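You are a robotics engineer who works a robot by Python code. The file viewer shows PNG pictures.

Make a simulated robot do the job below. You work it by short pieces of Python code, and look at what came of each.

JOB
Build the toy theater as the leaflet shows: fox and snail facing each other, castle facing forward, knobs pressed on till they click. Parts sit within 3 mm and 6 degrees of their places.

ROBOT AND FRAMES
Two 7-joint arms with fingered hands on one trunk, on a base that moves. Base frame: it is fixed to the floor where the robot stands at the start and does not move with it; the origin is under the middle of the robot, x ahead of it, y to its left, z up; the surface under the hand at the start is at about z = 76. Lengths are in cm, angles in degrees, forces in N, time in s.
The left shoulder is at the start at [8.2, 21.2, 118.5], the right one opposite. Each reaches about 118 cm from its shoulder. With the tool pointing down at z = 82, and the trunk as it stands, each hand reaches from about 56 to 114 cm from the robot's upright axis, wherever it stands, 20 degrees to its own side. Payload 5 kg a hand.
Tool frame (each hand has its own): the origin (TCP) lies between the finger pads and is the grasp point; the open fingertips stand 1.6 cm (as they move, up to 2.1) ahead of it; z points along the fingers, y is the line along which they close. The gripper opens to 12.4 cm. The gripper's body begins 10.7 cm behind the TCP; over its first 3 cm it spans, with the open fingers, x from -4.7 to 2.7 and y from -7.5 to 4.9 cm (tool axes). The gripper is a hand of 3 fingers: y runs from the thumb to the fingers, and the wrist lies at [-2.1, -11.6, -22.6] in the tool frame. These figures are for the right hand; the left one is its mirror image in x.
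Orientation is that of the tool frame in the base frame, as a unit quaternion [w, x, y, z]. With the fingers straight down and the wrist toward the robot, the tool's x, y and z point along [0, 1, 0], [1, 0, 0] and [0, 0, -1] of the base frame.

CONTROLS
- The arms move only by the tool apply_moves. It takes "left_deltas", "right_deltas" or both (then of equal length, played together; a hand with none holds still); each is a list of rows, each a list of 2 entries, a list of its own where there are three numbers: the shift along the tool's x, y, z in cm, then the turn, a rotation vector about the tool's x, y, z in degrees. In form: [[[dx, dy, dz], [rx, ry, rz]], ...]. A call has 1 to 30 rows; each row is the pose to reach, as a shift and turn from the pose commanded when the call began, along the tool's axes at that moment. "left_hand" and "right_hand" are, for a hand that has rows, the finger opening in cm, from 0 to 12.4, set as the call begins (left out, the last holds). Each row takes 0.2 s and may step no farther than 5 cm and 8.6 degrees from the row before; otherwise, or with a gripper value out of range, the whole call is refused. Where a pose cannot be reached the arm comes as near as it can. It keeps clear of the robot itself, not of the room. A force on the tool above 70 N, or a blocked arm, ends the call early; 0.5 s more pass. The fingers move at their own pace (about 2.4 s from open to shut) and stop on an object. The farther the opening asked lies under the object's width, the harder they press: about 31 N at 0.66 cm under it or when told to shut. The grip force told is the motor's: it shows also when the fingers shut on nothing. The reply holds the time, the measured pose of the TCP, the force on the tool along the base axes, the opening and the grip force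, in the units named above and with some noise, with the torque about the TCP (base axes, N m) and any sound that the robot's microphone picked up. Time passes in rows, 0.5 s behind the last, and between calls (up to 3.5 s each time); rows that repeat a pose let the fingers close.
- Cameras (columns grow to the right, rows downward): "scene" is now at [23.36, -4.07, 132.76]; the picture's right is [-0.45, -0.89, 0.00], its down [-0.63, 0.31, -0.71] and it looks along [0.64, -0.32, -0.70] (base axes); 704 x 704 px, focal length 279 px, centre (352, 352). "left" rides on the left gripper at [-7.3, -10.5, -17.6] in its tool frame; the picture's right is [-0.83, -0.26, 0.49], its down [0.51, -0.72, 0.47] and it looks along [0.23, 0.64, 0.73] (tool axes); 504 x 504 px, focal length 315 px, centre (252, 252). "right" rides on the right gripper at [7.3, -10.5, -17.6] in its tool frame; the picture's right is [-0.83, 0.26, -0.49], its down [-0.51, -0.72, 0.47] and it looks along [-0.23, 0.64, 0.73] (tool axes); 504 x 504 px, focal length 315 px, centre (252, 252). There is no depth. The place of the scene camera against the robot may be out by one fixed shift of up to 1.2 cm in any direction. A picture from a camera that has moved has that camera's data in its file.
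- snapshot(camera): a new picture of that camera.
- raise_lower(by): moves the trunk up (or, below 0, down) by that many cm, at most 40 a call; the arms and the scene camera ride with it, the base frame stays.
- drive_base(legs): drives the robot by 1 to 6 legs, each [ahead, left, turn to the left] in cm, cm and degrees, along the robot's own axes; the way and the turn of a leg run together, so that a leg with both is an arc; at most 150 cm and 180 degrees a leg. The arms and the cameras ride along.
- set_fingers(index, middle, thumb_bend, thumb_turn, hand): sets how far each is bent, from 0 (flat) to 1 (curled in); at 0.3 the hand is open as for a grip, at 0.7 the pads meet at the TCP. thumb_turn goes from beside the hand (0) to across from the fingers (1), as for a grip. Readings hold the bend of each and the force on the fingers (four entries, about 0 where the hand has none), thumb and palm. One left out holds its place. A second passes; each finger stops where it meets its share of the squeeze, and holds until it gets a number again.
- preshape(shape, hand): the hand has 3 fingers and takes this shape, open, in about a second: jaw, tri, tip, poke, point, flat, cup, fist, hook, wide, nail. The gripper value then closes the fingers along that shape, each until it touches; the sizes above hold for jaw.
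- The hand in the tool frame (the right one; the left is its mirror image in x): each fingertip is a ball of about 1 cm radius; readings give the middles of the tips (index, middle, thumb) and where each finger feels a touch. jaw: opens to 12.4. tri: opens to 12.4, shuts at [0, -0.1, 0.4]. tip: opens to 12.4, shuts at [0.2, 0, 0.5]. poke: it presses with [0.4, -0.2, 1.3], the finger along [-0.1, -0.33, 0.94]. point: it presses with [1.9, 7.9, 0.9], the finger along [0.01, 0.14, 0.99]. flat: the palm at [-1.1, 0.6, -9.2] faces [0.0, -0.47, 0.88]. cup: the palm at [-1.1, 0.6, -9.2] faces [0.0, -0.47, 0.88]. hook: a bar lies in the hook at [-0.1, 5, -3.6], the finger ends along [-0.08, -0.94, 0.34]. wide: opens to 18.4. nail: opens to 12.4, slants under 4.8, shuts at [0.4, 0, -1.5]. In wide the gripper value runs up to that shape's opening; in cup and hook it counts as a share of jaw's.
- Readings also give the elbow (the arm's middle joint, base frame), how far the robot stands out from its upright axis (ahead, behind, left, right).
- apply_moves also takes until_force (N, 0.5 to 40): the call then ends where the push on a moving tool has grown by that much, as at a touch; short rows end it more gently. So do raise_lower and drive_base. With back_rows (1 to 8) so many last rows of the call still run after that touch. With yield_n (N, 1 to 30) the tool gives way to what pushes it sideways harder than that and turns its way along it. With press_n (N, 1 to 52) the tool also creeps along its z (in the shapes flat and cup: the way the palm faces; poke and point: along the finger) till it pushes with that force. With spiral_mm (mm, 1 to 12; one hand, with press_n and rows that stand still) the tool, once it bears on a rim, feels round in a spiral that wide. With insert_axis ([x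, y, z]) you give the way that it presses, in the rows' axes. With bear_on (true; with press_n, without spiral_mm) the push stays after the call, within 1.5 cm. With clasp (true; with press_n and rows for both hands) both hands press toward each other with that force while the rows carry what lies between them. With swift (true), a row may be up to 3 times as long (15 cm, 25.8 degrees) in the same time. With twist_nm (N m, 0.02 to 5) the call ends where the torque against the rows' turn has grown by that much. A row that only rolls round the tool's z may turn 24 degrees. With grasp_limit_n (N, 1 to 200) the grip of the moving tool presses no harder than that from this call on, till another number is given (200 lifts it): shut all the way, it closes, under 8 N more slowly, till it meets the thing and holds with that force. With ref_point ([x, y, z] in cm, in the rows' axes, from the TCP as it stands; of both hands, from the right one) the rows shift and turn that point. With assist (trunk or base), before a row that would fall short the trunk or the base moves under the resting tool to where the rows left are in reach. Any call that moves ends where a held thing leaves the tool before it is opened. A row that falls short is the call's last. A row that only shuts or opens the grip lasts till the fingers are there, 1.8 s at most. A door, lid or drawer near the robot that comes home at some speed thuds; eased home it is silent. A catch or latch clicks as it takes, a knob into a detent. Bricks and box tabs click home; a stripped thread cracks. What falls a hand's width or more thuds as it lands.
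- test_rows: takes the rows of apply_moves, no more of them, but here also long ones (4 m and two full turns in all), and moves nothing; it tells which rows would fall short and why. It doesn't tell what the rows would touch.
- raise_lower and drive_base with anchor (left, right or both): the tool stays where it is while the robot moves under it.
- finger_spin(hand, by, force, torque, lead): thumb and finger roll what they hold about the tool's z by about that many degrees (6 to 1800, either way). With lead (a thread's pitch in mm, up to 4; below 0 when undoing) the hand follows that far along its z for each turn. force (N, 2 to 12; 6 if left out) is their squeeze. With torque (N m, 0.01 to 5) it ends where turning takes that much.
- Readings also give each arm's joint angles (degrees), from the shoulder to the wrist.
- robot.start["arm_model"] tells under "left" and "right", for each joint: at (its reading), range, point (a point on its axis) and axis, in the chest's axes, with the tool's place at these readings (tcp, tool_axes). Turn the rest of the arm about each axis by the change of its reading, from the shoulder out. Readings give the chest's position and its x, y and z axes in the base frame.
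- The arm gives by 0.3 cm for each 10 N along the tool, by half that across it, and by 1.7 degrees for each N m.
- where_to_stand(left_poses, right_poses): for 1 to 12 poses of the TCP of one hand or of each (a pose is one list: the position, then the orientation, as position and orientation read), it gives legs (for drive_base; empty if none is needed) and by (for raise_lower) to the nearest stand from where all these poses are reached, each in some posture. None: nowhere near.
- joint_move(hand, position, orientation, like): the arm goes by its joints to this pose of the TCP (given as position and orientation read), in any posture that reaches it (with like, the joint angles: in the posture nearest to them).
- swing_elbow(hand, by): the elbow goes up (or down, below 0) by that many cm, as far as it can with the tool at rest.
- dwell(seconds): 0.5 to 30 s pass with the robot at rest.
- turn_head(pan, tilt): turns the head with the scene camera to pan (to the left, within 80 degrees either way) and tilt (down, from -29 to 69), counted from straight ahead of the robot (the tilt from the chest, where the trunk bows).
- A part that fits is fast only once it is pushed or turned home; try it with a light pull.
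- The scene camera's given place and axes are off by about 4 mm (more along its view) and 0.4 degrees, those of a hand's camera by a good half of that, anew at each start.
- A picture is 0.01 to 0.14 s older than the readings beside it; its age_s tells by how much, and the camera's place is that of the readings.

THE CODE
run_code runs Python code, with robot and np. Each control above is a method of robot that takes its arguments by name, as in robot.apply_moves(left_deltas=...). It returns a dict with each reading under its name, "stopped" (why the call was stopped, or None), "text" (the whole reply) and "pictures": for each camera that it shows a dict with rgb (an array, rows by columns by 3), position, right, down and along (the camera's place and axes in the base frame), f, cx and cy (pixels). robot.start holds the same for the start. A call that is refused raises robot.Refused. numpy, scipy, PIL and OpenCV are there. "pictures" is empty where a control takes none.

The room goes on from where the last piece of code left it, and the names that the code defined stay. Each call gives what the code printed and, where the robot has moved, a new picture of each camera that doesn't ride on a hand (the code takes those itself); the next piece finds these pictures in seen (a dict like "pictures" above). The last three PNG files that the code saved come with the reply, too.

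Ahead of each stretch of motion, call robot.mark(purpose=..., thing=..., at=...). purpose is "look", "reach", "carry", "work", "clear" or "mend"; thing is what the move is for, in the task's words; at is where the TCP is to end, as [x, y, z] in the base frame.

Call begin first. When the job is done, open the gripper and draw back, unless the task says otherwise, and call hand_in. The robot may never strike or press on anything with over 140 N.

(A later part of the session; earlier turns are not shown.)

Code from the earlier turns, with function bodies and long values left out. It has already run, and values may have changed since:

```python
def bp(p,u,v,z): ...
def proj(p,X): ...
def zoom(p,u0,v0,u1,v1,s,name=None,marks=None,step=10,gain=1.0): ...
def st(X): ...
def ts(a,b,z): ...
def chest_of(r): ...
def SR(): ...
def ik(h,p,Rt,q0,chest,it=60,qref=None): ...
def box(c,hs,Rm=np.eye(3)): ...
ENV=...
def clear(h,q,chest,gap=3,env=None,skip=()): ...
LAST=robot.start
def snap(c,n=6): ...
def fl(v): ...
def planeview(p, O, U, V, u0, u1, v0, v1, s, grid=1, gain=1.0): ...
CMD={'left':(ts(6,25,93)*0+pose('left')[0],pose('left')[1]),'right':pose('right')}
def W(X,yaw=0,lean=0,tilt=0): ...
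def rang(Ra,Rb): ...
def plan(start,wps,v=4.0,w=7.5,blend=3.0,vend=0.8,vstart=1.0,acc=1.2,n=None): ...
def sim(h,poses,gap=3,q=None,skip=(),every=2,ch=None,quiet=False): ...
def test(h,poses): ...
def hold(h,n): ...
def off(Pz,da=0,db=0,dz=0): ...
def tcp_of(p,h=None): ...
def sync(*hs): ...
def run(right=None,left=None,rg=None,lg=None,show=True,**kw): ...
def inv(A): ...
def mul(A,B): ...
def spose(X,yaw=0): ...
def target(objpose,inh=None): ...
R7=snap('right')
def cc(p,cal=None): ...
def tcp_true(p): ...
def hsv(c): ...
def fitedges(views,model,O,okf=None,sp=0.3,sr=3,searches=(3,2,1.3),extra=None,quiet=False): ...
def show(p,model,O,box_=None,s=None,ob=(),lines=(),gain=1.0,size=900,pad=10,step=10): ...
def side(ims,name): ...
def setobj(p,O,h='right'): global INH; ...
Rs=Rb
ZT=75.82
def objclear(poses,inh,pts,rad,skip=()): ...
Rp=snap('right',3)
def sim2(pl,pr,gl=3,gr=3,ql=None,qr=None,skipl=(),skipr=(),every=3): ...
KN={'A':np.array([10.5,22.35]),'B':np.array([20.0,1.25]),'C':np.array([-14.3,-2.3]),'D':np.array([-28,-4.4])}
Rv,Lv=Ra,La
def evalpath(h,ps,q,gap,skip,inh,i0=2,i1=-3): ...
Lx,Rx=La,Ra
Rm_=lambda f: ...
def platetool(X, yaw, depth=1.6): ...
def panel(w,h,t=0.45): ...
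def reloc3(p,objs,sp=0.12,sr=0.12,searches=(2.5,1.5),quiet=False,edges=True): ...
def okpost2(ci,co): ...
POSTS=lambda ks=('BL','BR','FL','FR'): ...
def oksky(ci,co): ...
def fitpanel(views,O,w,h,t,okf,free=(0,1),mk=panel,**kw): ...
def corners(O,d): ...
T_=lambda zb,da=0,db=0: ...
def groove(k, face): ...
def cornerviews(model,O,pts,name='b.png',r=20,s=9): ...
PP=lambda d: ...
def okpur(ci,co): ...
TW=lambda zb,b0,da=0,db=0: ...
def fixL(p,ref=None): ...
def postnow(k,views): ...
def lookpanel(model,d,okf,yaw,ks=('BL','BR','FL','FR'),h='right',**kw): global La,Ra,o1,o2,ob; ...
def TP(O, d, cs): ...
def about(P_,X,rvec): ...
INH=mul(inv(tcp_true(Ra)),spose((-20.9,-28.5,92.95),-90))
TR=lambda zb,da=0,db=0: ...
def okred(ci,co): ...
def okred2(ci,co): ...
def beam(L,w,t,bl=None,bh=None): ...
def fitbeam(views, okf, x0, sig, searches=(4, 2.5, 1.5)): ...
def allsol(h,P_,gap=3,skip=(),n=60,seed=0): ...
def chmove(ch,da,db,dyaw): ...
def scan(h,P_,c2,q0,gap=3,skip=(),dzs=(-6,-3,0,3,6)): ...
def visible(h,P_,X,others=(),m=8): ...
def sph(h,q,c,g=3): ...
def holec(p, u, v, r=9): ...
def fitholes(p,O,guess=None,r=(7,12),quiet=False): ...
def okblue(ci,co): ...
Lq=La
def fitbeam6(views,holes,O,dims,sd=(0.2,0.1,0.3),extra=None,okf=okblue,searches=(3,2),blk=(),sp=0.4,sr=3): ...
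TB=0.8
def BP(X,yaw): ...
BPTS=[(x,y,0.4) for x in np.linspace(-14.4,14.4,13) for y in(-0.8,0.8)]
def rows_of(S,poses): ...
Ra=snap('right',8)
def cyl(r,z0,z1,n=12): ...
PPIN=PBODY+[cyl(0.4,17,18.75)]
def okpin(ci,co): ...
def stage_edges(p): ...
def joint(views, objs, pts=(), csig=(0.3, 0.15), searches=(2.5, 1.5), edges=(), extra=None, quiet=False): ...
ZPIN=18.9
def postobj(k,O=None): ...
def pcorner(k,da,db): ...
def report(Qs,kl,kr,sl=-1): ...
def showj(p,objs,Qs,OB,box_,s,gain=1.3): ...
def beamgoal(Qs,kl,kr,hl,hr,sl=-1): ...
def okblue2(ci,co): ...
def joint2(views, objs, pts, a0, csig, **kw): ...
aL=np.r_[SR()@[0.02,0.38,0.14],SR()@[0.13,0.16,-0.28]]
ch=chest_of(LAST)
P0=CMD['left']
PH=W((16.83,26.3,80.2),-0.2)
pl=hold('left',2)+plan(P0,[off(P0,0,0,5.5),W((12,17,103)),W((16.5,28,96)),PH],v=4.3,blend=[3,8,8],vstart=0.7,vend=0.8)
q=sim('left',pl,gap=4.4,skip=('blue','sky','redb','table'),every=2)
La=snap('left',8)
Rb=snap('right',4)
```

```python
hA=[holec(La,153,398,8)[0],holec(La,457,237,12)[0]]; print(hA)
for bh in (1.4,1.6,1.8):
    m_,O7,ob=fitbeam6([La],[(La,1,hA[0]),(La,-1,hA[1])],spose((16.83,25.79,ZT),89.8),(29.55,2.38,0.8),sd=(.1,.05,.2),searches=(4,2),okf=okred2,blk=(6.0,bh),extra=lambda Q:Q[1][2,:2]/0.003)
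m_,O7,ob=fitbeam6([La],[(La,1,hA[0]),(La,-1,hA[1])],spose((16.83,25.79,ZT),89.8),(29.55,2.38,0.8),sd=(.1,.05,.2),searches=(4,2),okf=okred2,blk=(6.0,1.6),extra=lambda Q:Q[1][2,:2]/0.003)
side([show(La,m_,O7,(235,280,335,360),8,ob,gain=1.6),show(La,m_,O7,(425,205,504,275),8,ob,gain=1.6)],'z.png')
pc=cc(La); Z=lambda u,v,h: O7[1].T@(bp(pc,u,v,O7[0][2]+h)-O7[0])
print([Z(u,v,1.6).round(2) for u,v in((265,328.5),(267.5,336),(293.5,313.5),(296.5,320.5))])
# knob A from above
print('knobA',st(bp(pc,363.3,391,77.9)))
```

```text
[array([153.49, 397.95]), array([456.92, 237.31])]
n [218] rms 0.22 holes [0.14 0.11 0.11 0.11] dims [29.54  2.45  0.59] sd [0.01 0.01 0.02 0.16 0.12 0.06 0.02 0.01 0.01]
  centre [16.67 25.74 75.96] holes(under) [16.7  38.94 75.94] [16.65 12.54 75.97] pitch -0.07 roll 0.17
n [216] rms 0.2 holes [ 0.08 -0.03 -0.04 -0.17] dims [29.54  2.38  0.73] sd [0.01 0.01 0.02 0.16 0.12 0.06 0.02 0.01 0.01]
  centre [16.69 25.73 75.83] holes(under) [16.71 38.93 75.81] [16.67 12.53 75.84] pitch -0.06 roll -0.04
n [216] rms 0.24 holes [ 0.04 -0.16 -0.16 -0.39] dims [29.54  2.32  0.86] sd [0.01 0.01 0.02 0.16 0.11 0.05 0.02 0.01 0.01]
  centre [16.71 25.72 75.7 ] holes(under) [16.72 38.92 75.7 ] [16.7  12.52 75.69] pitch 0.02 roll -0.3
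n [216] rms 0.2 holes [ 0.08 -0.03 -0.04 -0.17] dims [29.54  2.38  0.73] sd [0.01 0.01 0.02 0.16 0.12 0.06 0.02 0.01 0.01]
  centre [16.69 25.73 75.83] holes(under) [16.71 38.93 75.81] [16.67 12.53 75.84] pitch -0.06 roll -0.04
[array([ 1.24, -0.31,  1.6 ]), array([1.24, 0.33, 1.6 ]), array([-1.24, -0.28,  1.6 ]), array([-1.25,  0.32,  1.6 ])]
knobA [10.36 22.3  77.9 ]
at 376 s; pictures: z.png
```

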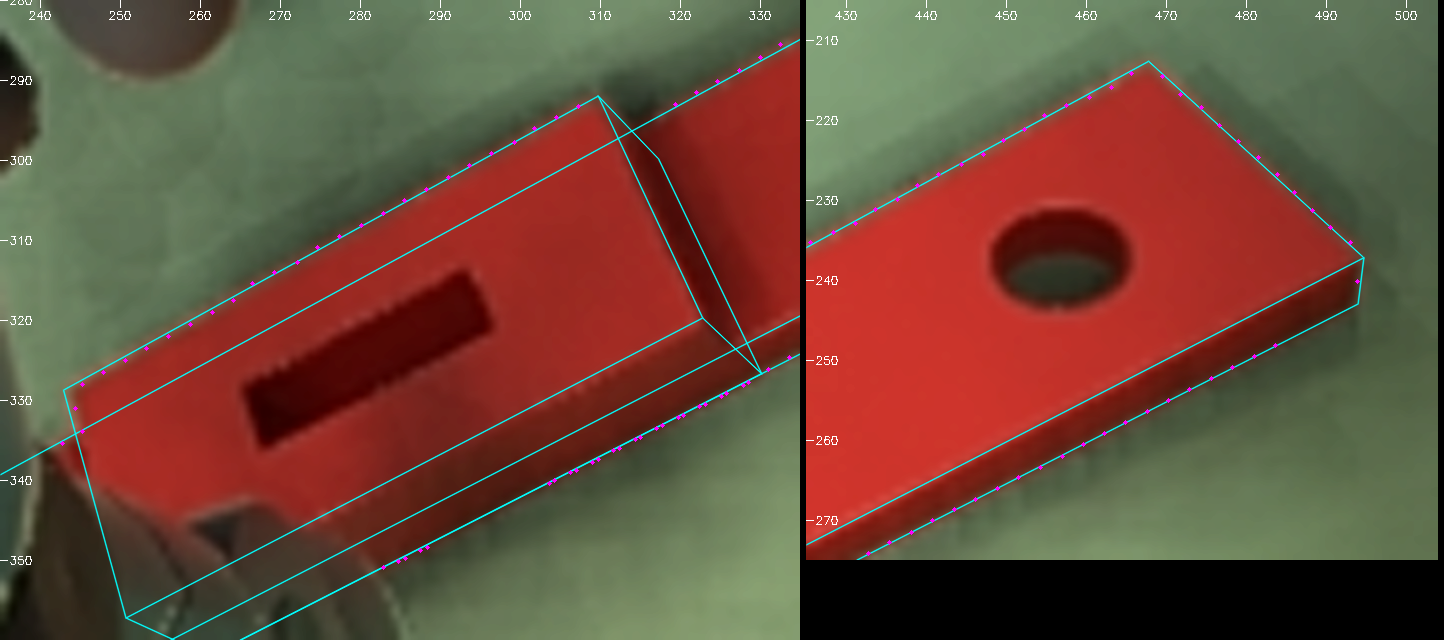

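```python
MR=beam(29.55,2.38,TB,6.0,1.6)
PG=W((16.79,26.3,77.72),-0.1)
pl=plan(CMD['left'],[PG],v=0.9,vend=0.25,vstart=0.6); print(len(pl))
r=run(left=pl)
ff=r['left_finger forces']
if max(ff)<0.5 and abs(r['left_position'][2]-77.72)<0.15:
    r=run(left=hold('left',4),lg=0,grasp_limit_n=14)
La=snap('left'); side([La['rgb'],zoom(La,180,230,330,400,4,step=20,gain=1.4)],'z.png')
```

```text
4
left at [16.74 26.06 77.74] err [-0.05 -0.24  0.02] rot [ 0.2  -0.21 -0.39]
t 377.8 stopped: None
  left F [ 0.88 -0.16  0.  ] T [ 0.02 -0.01  0.  ] gap 4.27 grip 0.0 [0.0, 0.0, 0.0, 0.1, 0.1, 0.0] tips [[-0.92, 3.1, 0.55], [1.58, 3.18, 0.53], [0.02, -3.33, 0.45]] touch None
     q [95.0, 38.7, -121.3, 77.3, -137.0, 31.7, -103.1] [(0.4, 'table'), (6.7, 'leaflet')]
left at [16.76 26.06 77.74] err [ 0.01 -0.   -0.  ] rot [-0.03 -0.01  0.01]
t 379.8 stopped: None
  left F [ 0.05 -0.06  0.05] T [ 0.01 -0.02  0.01] gap 1.85 grip 13.6 [8.9, 5.5, 0.0, 0.0, 14.3, 0.1] tips [[-0.75, 1.89, 0.52], [1.47, 1.88, 0.59], [-0.12, -2.17, 0.42]] touch [[-0.79, 1.17, 0.49], [1.54, 1.09, 0.55], [-0.03, -1.32, 0.38]]
     q [95.0, 38.7, -121.3, 77.3, -137.0, 31.7, -103.1] [(0.1, 'redb'), (6.7, 'leaflet')]
at 380 s; pictures: scene, z.png
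```

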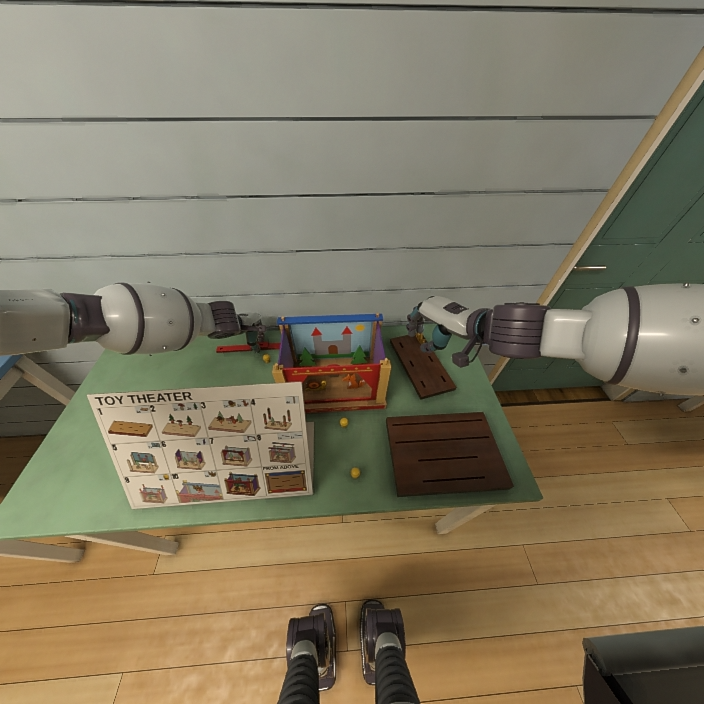

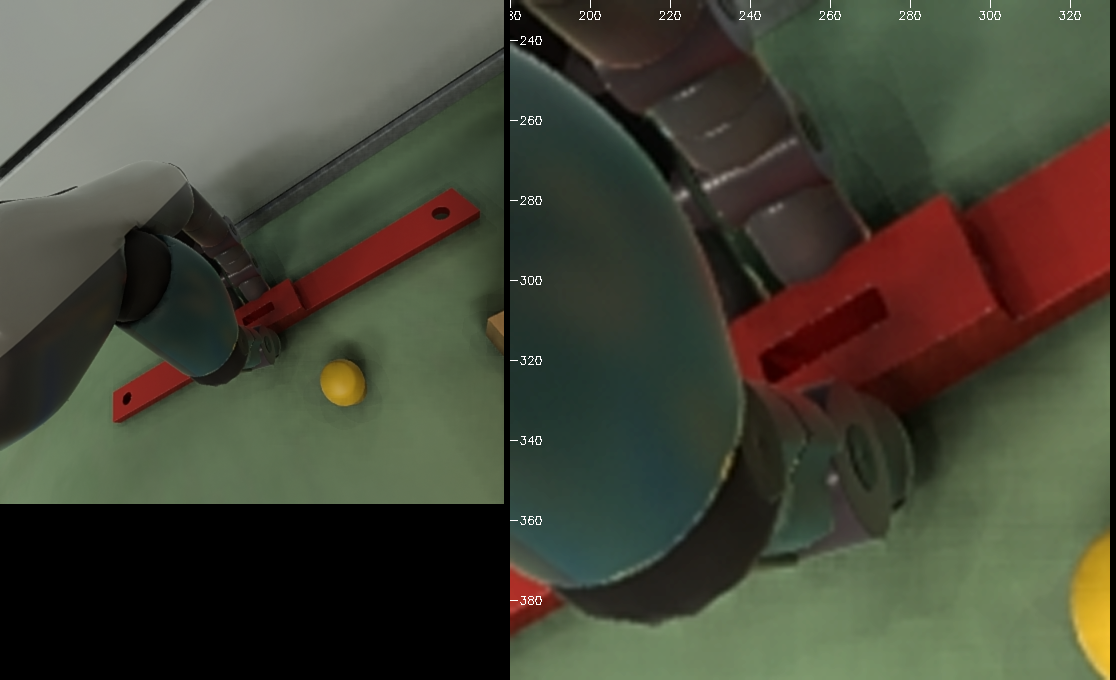

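```python
hA=[holec(La,127,398,8)[0],holec(La,441,213,12)[0]]
m_,O7,ob=fitbeam6([La],[(La,1,hA[0]),(La,-1,hA[1])],O7,(29.55,2.38,0.76),sd=(.03,.02,.02),searches=(3,2),okf=okred2,blk=(6.0,1.6),extra=lambda Q:Q[1][2,:2]/0.005)
Tt=tcp_of(La); INR=mul(inv(Tt),O7); print(INR[0]); CMD['left']=Tt; ch=chest_of(LAST)
def BP(X,yaw=90): return target(spose(X,yaw),INR)
p1=plan(Tt,[off(Tt,0,0.2,1.5),BP((16.5,27,82))],v=3,blend=1,vstart=0.5,vend=2)
wps=[BP((16,26,100.5)),BP((2,8,101.5)),BP((-8.2,0.1,101.3)),BP((-8.2,0.1,99.0))]
pl=plan(p1[-1],wps,v=4.3,blend=[5,8,2],vstart=2,vend=0.6); print(len(p1),len(pl),objclear(pl[:-3],INR,BPTS,0.55,skip=('redb','table')))
ql,qr=sim2(p1+pl,[CMD['right']],gl=2.4,gr=2.6,skipl=('redb','table'),every=0)
robot.mark(purpose='carry',thing='red beam',at=fl(BP((-8.2,0,95.68))[0]))
r=run(left=p1)
Lb=snap('left',2); hB=[holec(Lb,*hA[0],8)[0],holec(Lb,*hA[1],12)[0]]; print(np.array(hB)-hA)
if not r['stopped'] and np.isfinite(hB).all() and np.abs(np.array(hB)-hA).max()<3:
    r=run(left=plan(CMD['left'],wps,v=4.3,blend=[5,8,2],vstart=2,vend=0.6))
La=snap('left',8);Rb=snap('right',8); side([La['rgb'],Rb['rgb']],'z.png')
```

```text
n [193] rms 0.2 holes [ 0.06 -0.03 -0.03 -0.04] dims [29.52  2.35  0.74] sd [0.01 0.01 0.02 0.25 0.11 0.06 0.02 0.01 0.01]
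  centre [16.74 25.63 75.87] holes(under) [16.47 38.83 75.79] [17.01 12.43 75.95] pitch -0.34 roll 0.01
[-0.43 -0.02  1.87]
4 16 (3.3, 'pBL', 6)
rows 20 min hh 11.2 L (1.9, 'blue') R (7.0, 'pFR') err 0.01
left at [16.19 27.65 83.86] err [-0.33  0.24 -0.01] rot [-0.31  0.2   0.25]
t 381.1 stopped: None
  left F [-0.62  0.34  0.3 ] T [-0.01 -0.01  0.01] gap 1.85 grip 14.1 [8.9, 5.4, 0.1, 0.0, 14.2, 0.0] tips [[-0.75, 1.89, 0.52], [1.47, 1.88, 0.59], [-0.12, -2.17, 0.42]] touch [[-0.81, 1.24, 0.47], [1.54, 1.15, 0.45], [0.01, -1.3, 0.42]]
     q [101.6, 42.6, -122.8, 83.5, -132.0, 33.5, -107.8] [(4.3, 'wall'), (10.2, 'leaflet')]
[[ 0.04  0.07]
 [-0.43 -1.88]]
left at [ -8.1    0.14 101.03] err [ 0.07 -0.38  0.16] rot [ 0.17  0.04 -0.11]
t 384.8 stopped: None
  left F [-0.34  0.11  0.5 ] T [-0.   -0.02 -0.01] gap 1.87 grip 14.4 [8.6, 5.8, 0.1, 0.0, 14.4, 0.0] tips [[-0.75, 1.89, 0.52], [1.47, 1.88, 0.59], [0.06, -2.04, 0.32]] touch [[-0.77, 1.22, 0.46], [1.48, 1.1, 0.43], [-0.01, -1.32, 0.42]]
     q [114.4, 31.5, -117.9, 126.3, -135.0, 73.3, -74.3] [(4.3, 'pros'), (15.6, 'leaflet')]
at 385 s; pictures: scene, z.png
```

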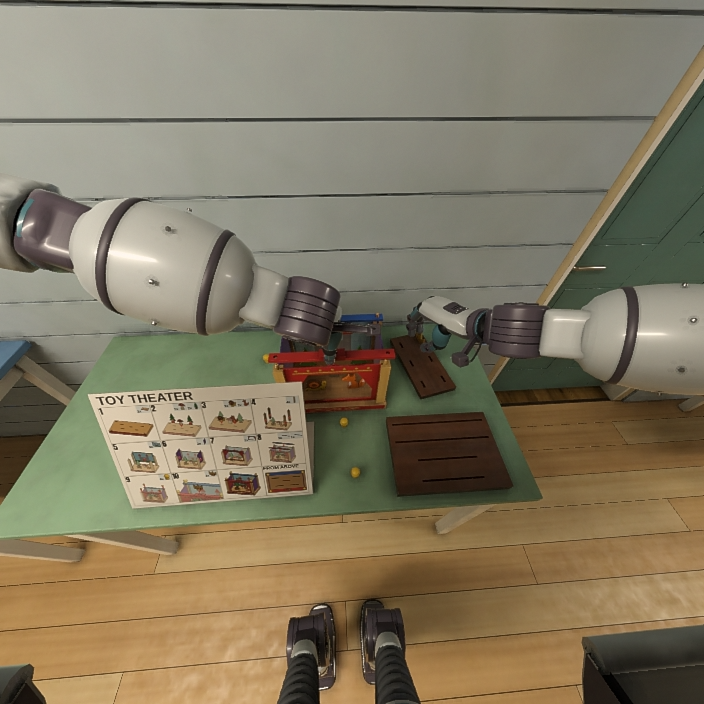

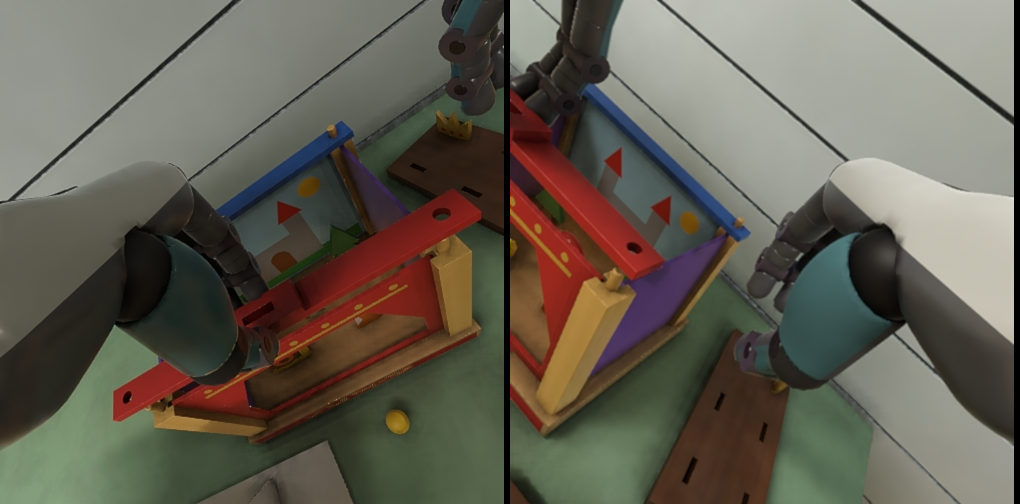

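```python
side([zoom(La,415,180,495,270,9,step=10,gain=1.7),zoom(La,105,375,195,445,9,step=10,gain=2.0)],'z.png')
side([zoom(Rb,65,225,165,315,9,step=10,gain=1.3)],'z2.png')
```

```text
at 385 s; pictures: z.png, z2.png
```

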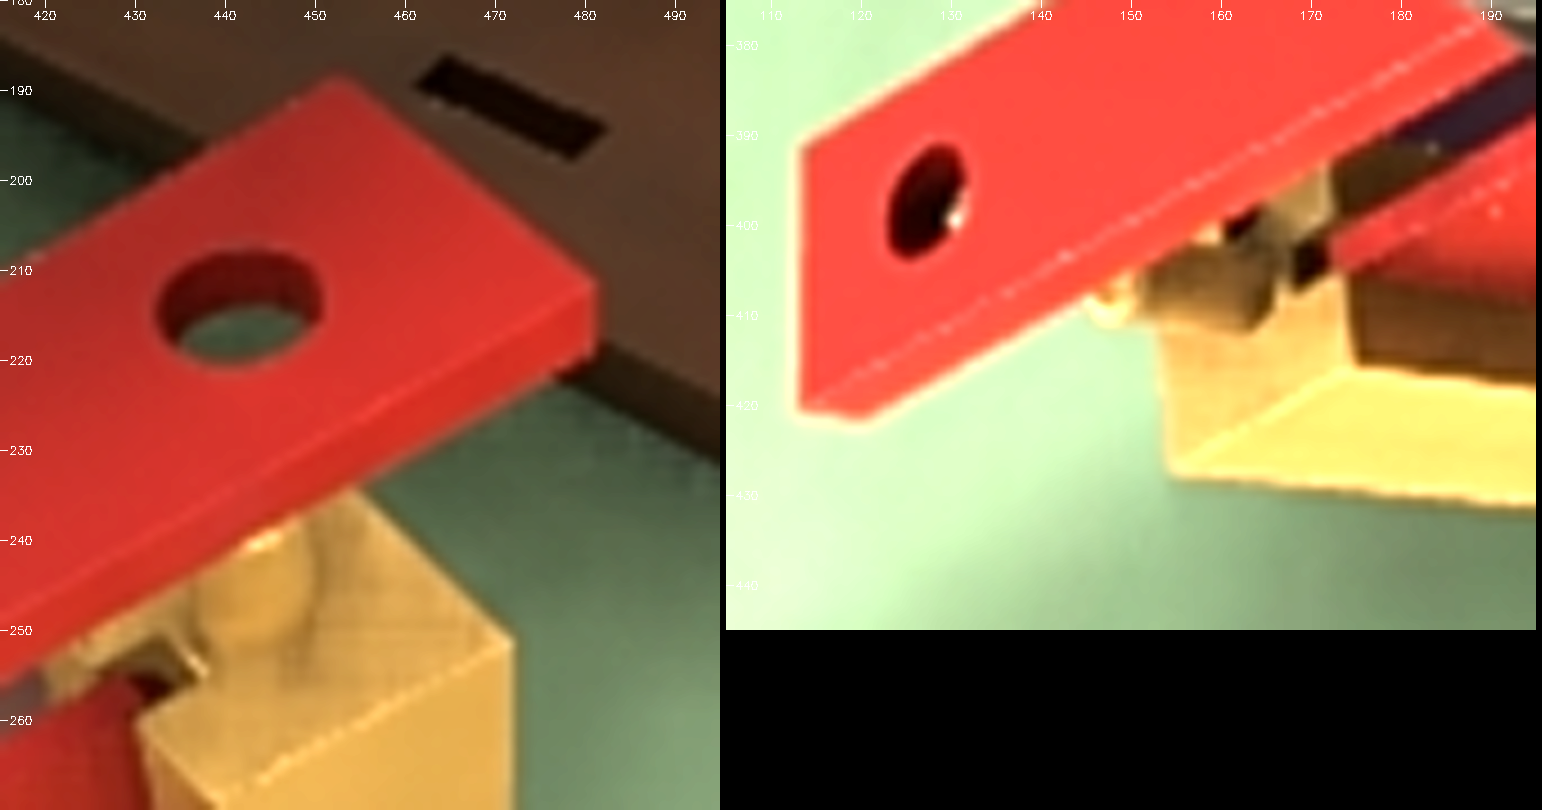

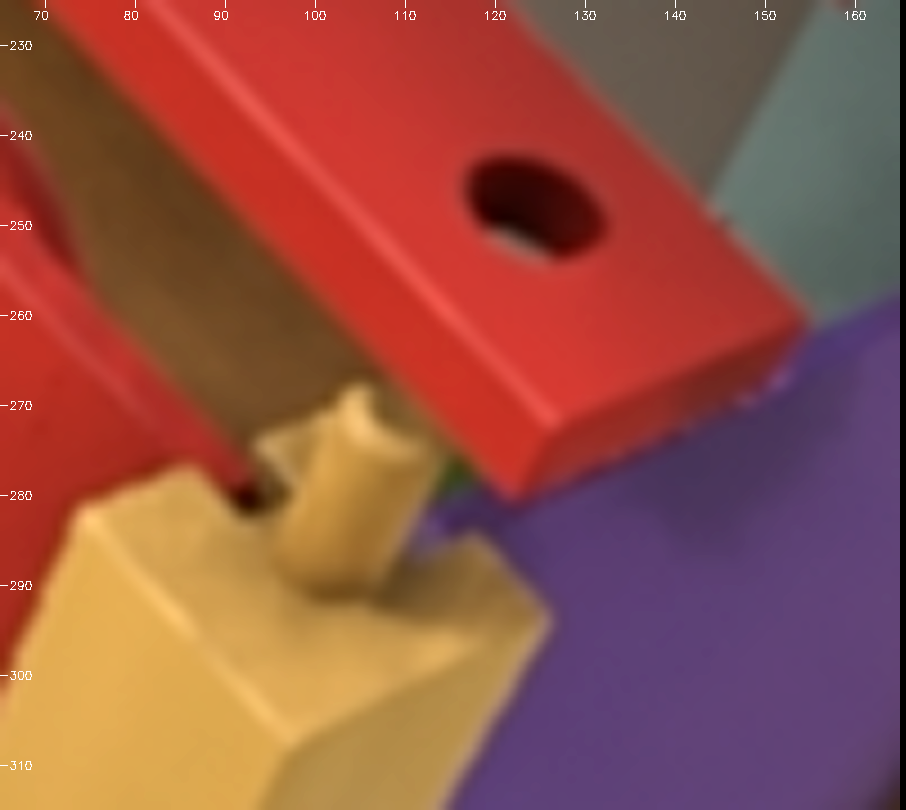

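```python
def okred3(ci,co):
    h,s,v=hsv(ci); ho,so_,vo=hsv(co); return (h<12 or h>350) and s>0.55 and v>0.25 and not ((ho<14 or ho>340) and so_>0.45) and not (165<ho<215 and so_>0.3 and vo<0.4) and vo>0.15
Rb['adj']=Ra['adj'].copy(); La['adj']=aL.copy()
objs3={'FL':postobj('FL'),'FR':postobj('FR'),'BR':postobj('BR'),'beam':dict(m=MR,O=mul(tcp_true(La),INR),ok=okred3,sig=np.array([.3,.3,.3,2,1.5,1.5]))}
objs3['BR']['m']=[PPIN[0]]
pts=[(La,'FR',pcorner('FR',-1,-1),(472.2,251.3),.5),(La,'FR',pcorner('FR',-1,1),(439.3,269.3),.6),(La,'FL',pcorner('FL',-1,1),(154.3,427.6),.5),(La,'FL',pcorner('FL',-1,-1),(175.0,415.8),.5),
(Rb,'FR',pcorner('FR',-1,1),(73.8,281.3),.6),(Rb,'FR',pcorner('FR',-1,-1),(97.6,307.8),.6),(Rb,'FR',pcorner('FR',1,-1),(126.6,293.8),.6),(Rb,'FR',(0,0,ZPIN),(109.5,271.5),.6),
(La,'beam',(-13.2,0,TB),(441.6,214.2),.2),(La,'beam',(13.2,0,TB),(127.4,397.5),.2),(Rb,'beam',(-13.2,0,TB),(124.6,248.2),.25)]
Q3,OB=joint([La,Rb],objs3,pts,edges=(La,Rb)); rp=report(Q3,'FL','FR',1)
side([showj(La,objs3,Q3,OB,(415,180,495,270),9,1.6),showj(La,objs3,Q3,OB,(105,375,195,445),9,1.5)],'z.png')
side([showj(Rb,objs3,Q3,OB,(65,225,165,315),8),showj(La,objs3,Q3,OB,(140,220,490,450),2)],'z2.png')
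```

```text
reloc2: nothing
edges [('l', 'FL', 17), ('l', 'FR', 23), ('l', 'BR', 4), ('l', 'beam', 184), ('l', None, 7), ('r', 'FR', 62), ('r', 'BR', 19), ('r', 'beam', 114)]
pts [[-0.1, -0.1], [-1.0, 0.1], [0.0, -0.0], [0.1, 0.1], [-0.1, 0.6], [-0.2, 0.4], [-0.0, -0.3], [0.8, -1.6], [-0.2, -0.5], [-0.0, -0.3], [0.0, -0.1]]
left adj [0.03 0.1  0.01] [ 0.03 -0.05 -0.07]
right adj [-0.22 -0.09  0.12] [-0.01  0.04  0.11]
FL pin [-8.18 13.25 97.58] hole [-7.94 13.02 99.13] hole-pin [ 0.24 -0.23  1.55]
FR pin [ -8.18 -13.2   97.58] hole [ -8.17 -13.38  99.04] hole-pin [ 0.02 -0.18  1.46]
roll 1.26 pin dist 26.45
at 385 s; pictures: z.png, z2.png
```

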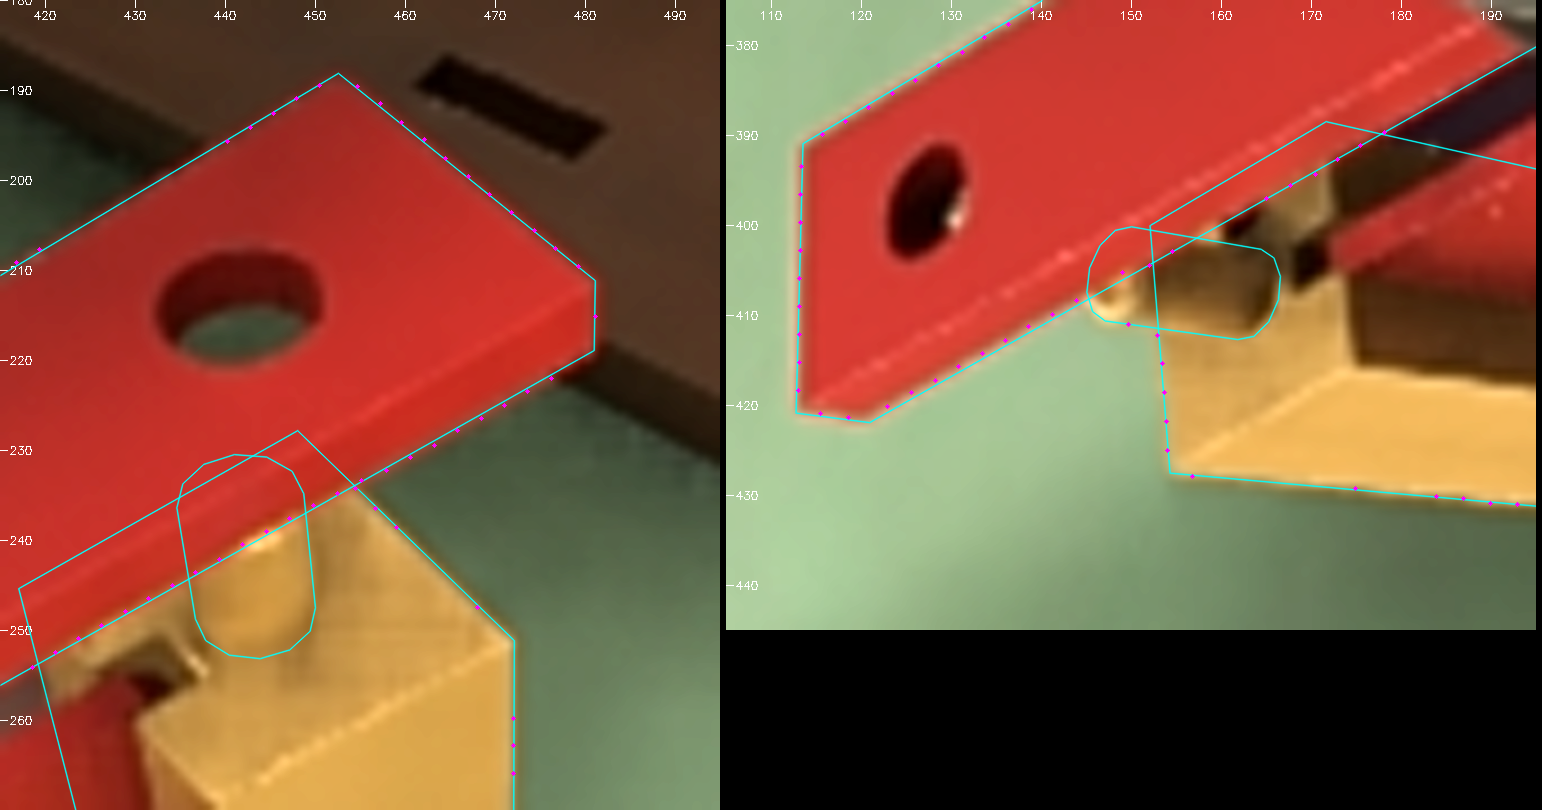

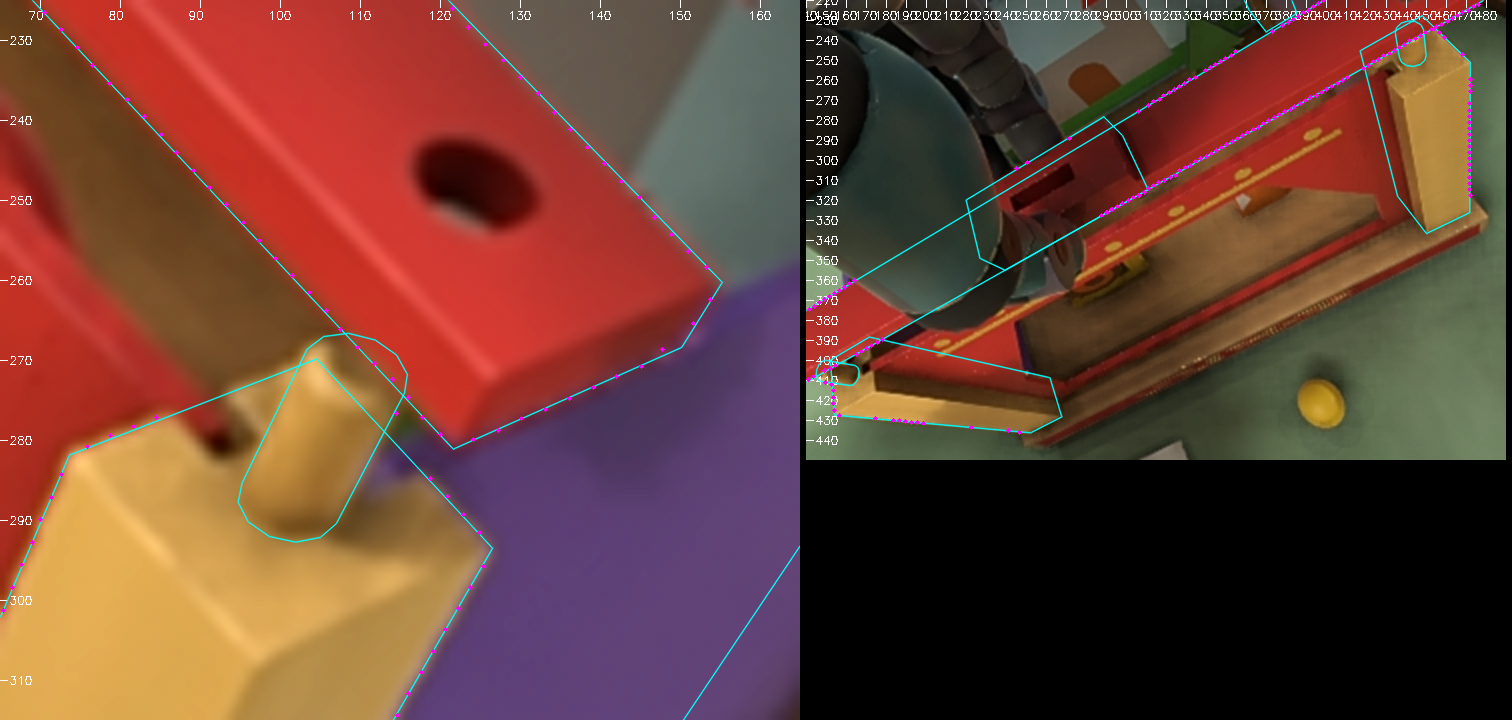

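```python
aL=La['adj'].copy(); aR=Rb['adj'].copy()
setobj(La,Q3['beam'],'left'); G=target(beamgoal(Q3,'FL','FR',0.35,0.3,1))
pl=plan(CMD['left'],[G],v=0.4,w=0.8,vend=0.2,vstart=0.3); print(len(pl))
r=run(left=pl)
La=snap('left',8);Rb=snap('right',8); La['adj']=aL.copy(); Rb['adj']=aR.copy()
def snapc(p,O,X,r=None):
    pc=cc(p); uv=proj(pc,O[0]+O[1]@np.array(X,float)); d=(O[0]-pc['position'])@pc['along']; return uv
objs4={k:dict(postobj(k,Q3[k]),sig=np.array([.01,.01,.01,.05,.05,.3])) for k in ('FL','FR')}
objs4['beam']=dict(m=MR,O=mul(tcp_true(La),INH),ok=okred3,sig=np.array([.15,.15,.15,0.7,0.5,0.7]))
Q4,OB=joint2([La,Rb],objs4,[],[aL,aR],(0.06,0.06)); rp=report(Q4,'FL','FR',1); print('predicted'); report(dict(Q3,beam=objs4['beam']['O']),'FL','FR',1)
side([showj(La,objs4,Q4,OB,(415,180,495,270),9,1.6),showj(La,objs4,Q4,OB,(105,375,195,445),9,1.5)],'z.png')
side([showj(Rb,objs4,Q4,OB,(65,225,165,315),8)],'z2.png')
```

```text
4
left at [-8.22  0.47 99.55] err [ 0.01  0.02 -0.32] rot [-0.09  0.1   0.01]
t 385.9 stopped: None
  left F [-0.04  0.51 -0.2 ] T [0.03 0.04 0.02] gap 1.87 grip 13.7 [8.6, 5.9, 0.1, 0.1, 14.4, 0.0] tips [[-0.75, 1.89, 0.52], [1.47, 1.88, 0.59], [0.06, -2.04, 0.32]] touch [[-0.84, 1.22, 0.57], [1.47, 1.14, 0.46], [-0.06, -1.37, 0.37]]
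     q [113.0, 31.5, -118.7, 126.7, -138.4, 74.1, -72.4] [(3.1, 'pros'), (14.1, 'leaflet')]
edges [('l', 'FL', 18), ('l', 'FR', 15), ('l', 'beam', 119), ('r', 'FR', 58), ('r', 'beam', 100)]
pts 
left adj [-0.01 -0.08  0.12] [-0.02 -0.   -0.03]
right adj [-0.    0.   -0.02] [-0.01  0.    0.  ]
FL pin [-8.18 13.24 97.58] hole [-8.1  13.24 97.72] hole-pin [0.08 0.   0.14]
FR pin [ -8.18 -13.19  97.58] hole [ -8.17 -13.16  97.74] hole-pin [0.01 0.03 0.16]
roll 0.23 pin dist 26.43
predicted
FL pin [-8.18 13.25 97.58] hole [-8.11 13.34 97.62] hole-pin [0.07 0.09 0.04]
FR pin [ -8.18 -13.2   97.58] hole [ -8.14 -13.06  97.6 ] hole-pin [0.04 0.14 0.02]
roll 0.05 pin dist 26.45
at 386 s; pictures: scene, z.png, z2.png
```

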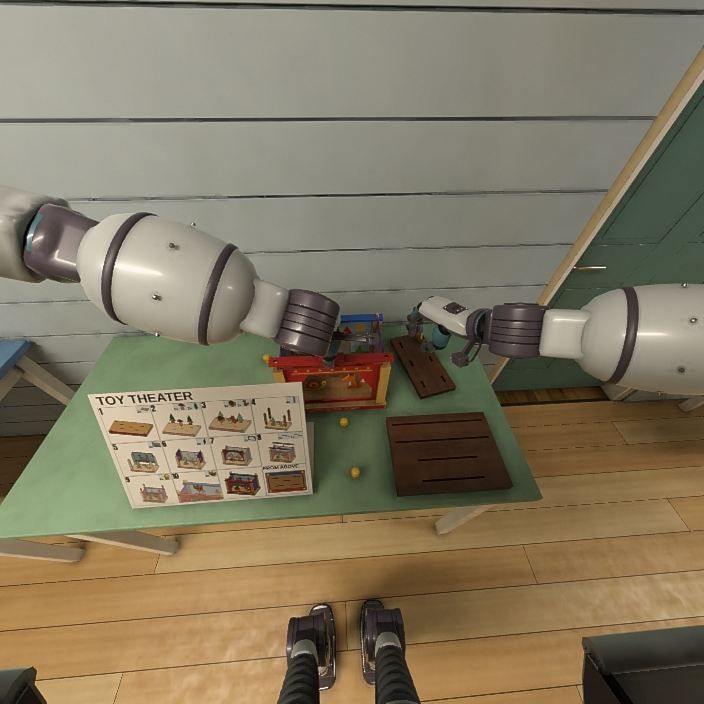

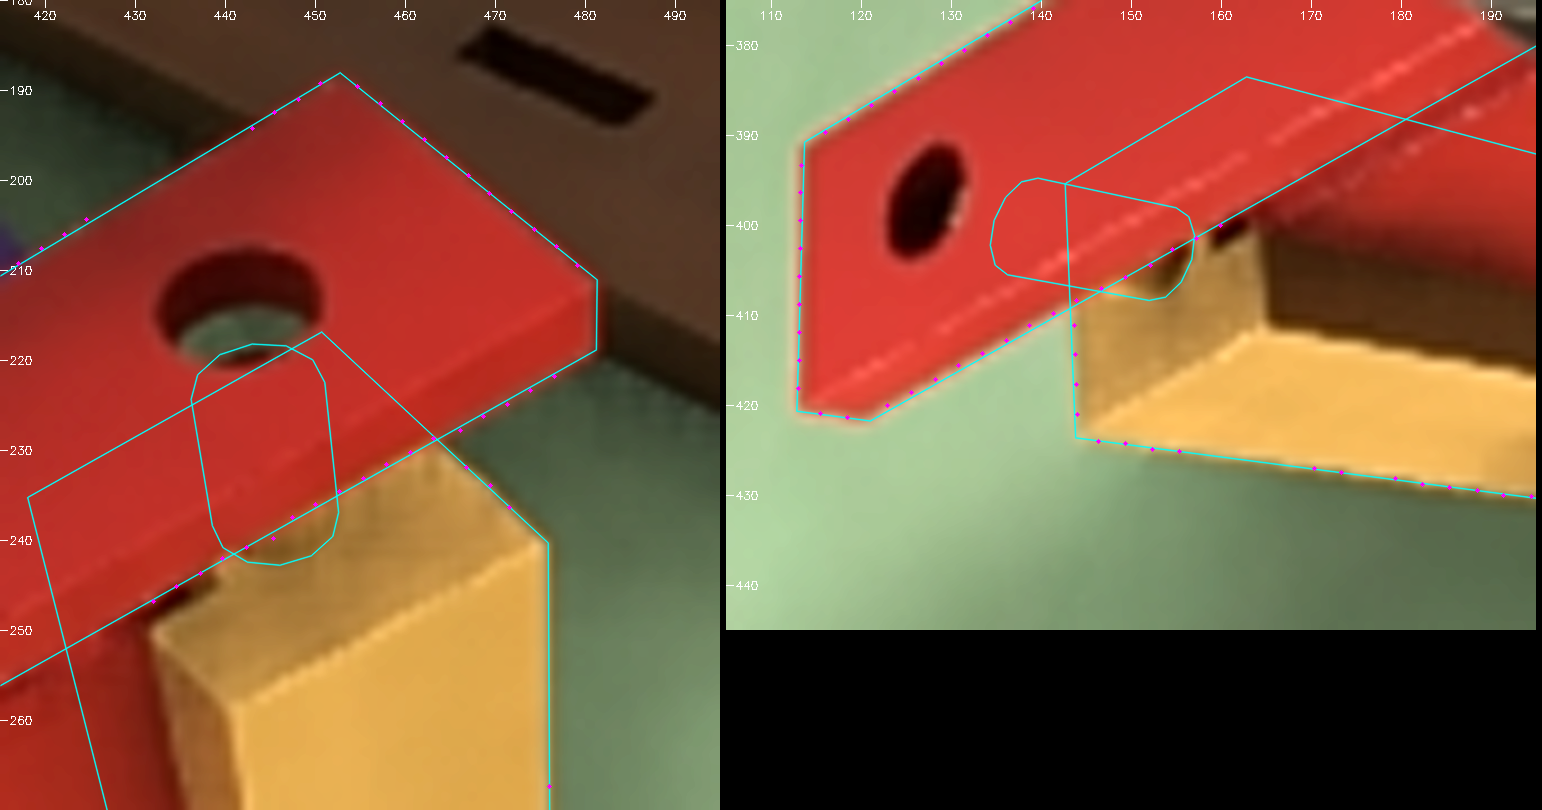

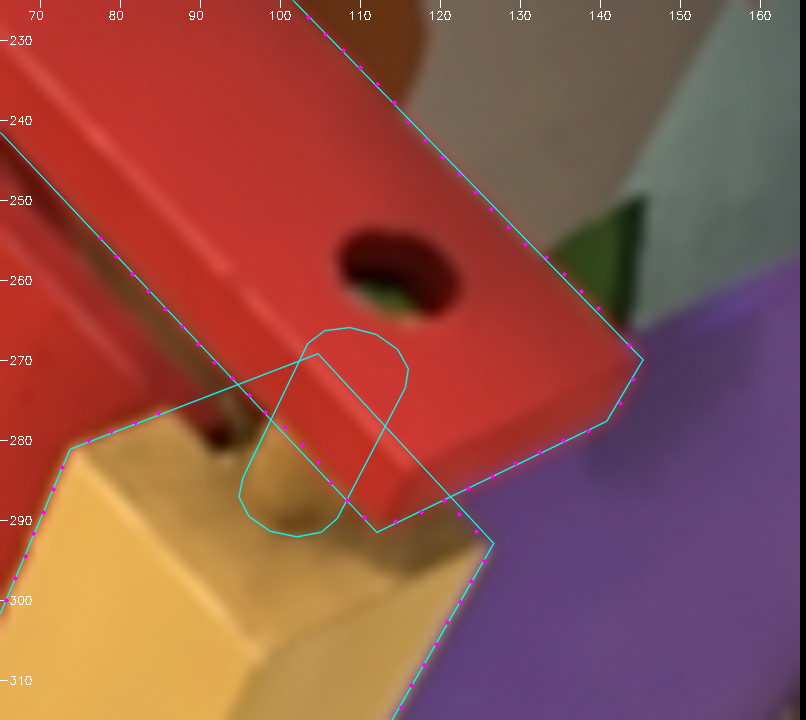

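```python
sync('left'); P0=off(CMD['left'],-0.04,0,0)
r=run(left=[off(P0,0,0,-z) for z in (0.15,0.35,0.55,0.75)],until_force=2.5)
Lb=snap('left',3); Lb['adj']=aL; Qb,ob=fitedges([Lb],MR,mul(tcp_true(Lb),mul(inv(tcp_true(La)),Q4['beam'])),okred3,sp=0.1,sr=1,searches=(3,1.5))
dZ=rang(mul(inv(tcp_true(Lb)),Qb)[1],mul(inv(tcp_true(La)),Q4['beam'])[1]); print('turn in hand',dZ)
if not r['stopped'] and dZ<1.0:
    P0=CMD['left']; r=run(left=[off(P0,0,0,-z) for z in (0.35,0.7,0.95,1.15,1.3,1.42,1.52,1.62)],until_force=3)
La=snap('left',8);Rb=snap('right',8)
side([zoom(La,415,180,495,270,7,step=10,gain=1.5),zoom(La,100,375,190,445,7,step=10,gain=1.5),zoom(Rb,60,240,150,330,7,step=10,gain=1.3)],'z.png')
```

```text
left at [-8.19  0.49 98.92] err [0.07 0.02 0.12] rot [-0.06 -0.05  0.02]
t 387.0 stopped: None
  left F [-0.25  0.86 -1.  ] T [ 0.04  0.01 -0.01] gap 1.87 grip 14.1 [8.6, 5.7, 0.1, 0.0, 14.3, 0.0] tips [[-0.75, 1.89, 0.52], [1.47, 1.88, 0.59], [0.06, -2.04, 0.32]] touch [[-0.75, 1.26, 0.46], [1.49, 1.07, 0.51], [0.0, -1.23, 0.39]]
     q [112.3, 31.3, -119.0, 126.4, -139.1, 74.0, -72.2] [(2.4, 'pros'), (13.4, 'leaflet')]
fit n [124] rms px 0.26 moved [0.01 0.01 0.   0.75 0.02 0.05] sd [0.02 0.01 0.02 0.53 0.15 0.1 ]
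turn in hand 0.7500012423779351
left at [-8.16  0.47 97.62] err [ 0.02 -0.02  0.32] rot [-0.    0.06 -0.04]
t 389.1 stopped: stopped in row 8 (left hand): the force on the tool changed by as much as was asked; the commanded pose now lies on the row's line, as far along as the tool got
  * stopped in row 8 (left hand) the force on the tool changed by as much as was asked; the commanded pose now lies on the row's line, as far along as the tool got
  left F [-0.45 -0.24 -0.1 ] T [-0.02  0.02  0.  ] gap 1.83 grip 14.2 [9.0, 6.1, 0.0, 0.1, 14.9, 0.0] tips [[-0.98, 1.88, 0.48], [1.63, 1.91, 0.5], [-0.04, -2.11, 0.31]] touch [[-0.96, 1.2, 0.52], [1.45, 1.06, 0.5], [-0.08, -1.33, 0.36]]
     q [111.0, 31.1, -119.5, 125.8, -140.6, 73.9, -71.7] [(1.3, 'pros'), (12.2, 'leaflet')]
at 389 s; pictures: scene, z.png
```

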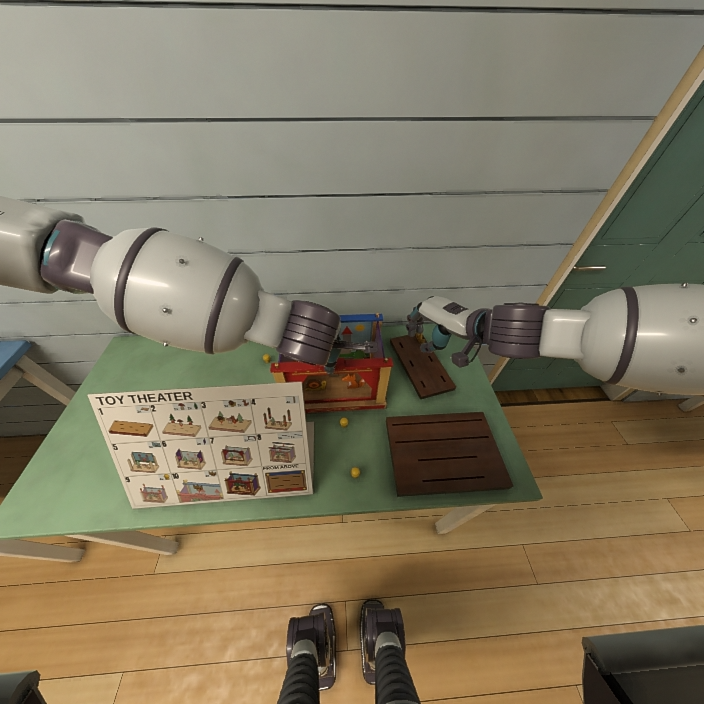

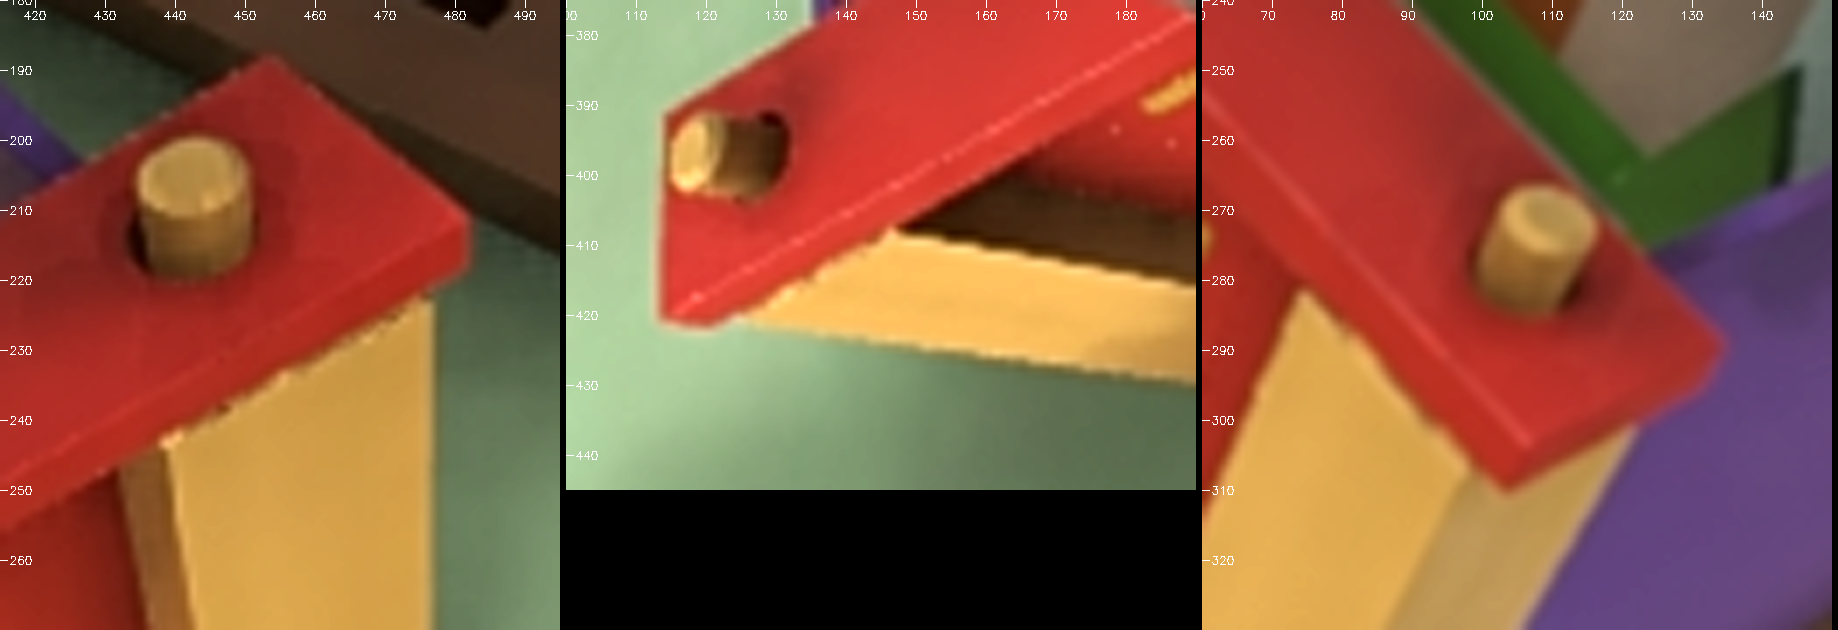

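```python
def kview(p,X,w=2.2,s=110,gain=1.5):
    pc=cc(p); c=ts(X[0],X[1],ZT+1.5); d=SR().T@(c-pc['position']); el=np.degrees(np.arctan2(-d[2],np.hypot(*d[:2]))); n=d/np.linalg.norm(d); U=np.cross(n,[0,0,1]); U/=np.linalg.norm(U); V=np.cross(U,n)
    print(p['cam'],'dist',round(np.linalg.norm(d)),'elev',round(el)); return planeview(p,st(c),U,V,-w,w,-w,w,s,grid=0.5,gain=gain)
print(KN)
side([kview(R7,KN['A']),kview(Lq,(10.4,22.35)),kview(Rx,KN['D'])],'z.png')
side([kview(Rv,KN['C']),kview(Rp,KN['B']),kview(Rs,KN['B'])],'z2.png')
```

```text
{'A': array([10.5 , 22.35]), 'B': array([20.  ,  1.25]), 'C': array([-14.35,  -2.4 ]), 'D': array([-28.08,  -4.6 ])}
right dist 35 elev 43
left dist 23 elev 51
right dist 29 elev 38
right dist 44 elev 63
right dist 66 elev 18
right dist 53 elev 23
at 389 s; pictures: z.png, z2.png
```

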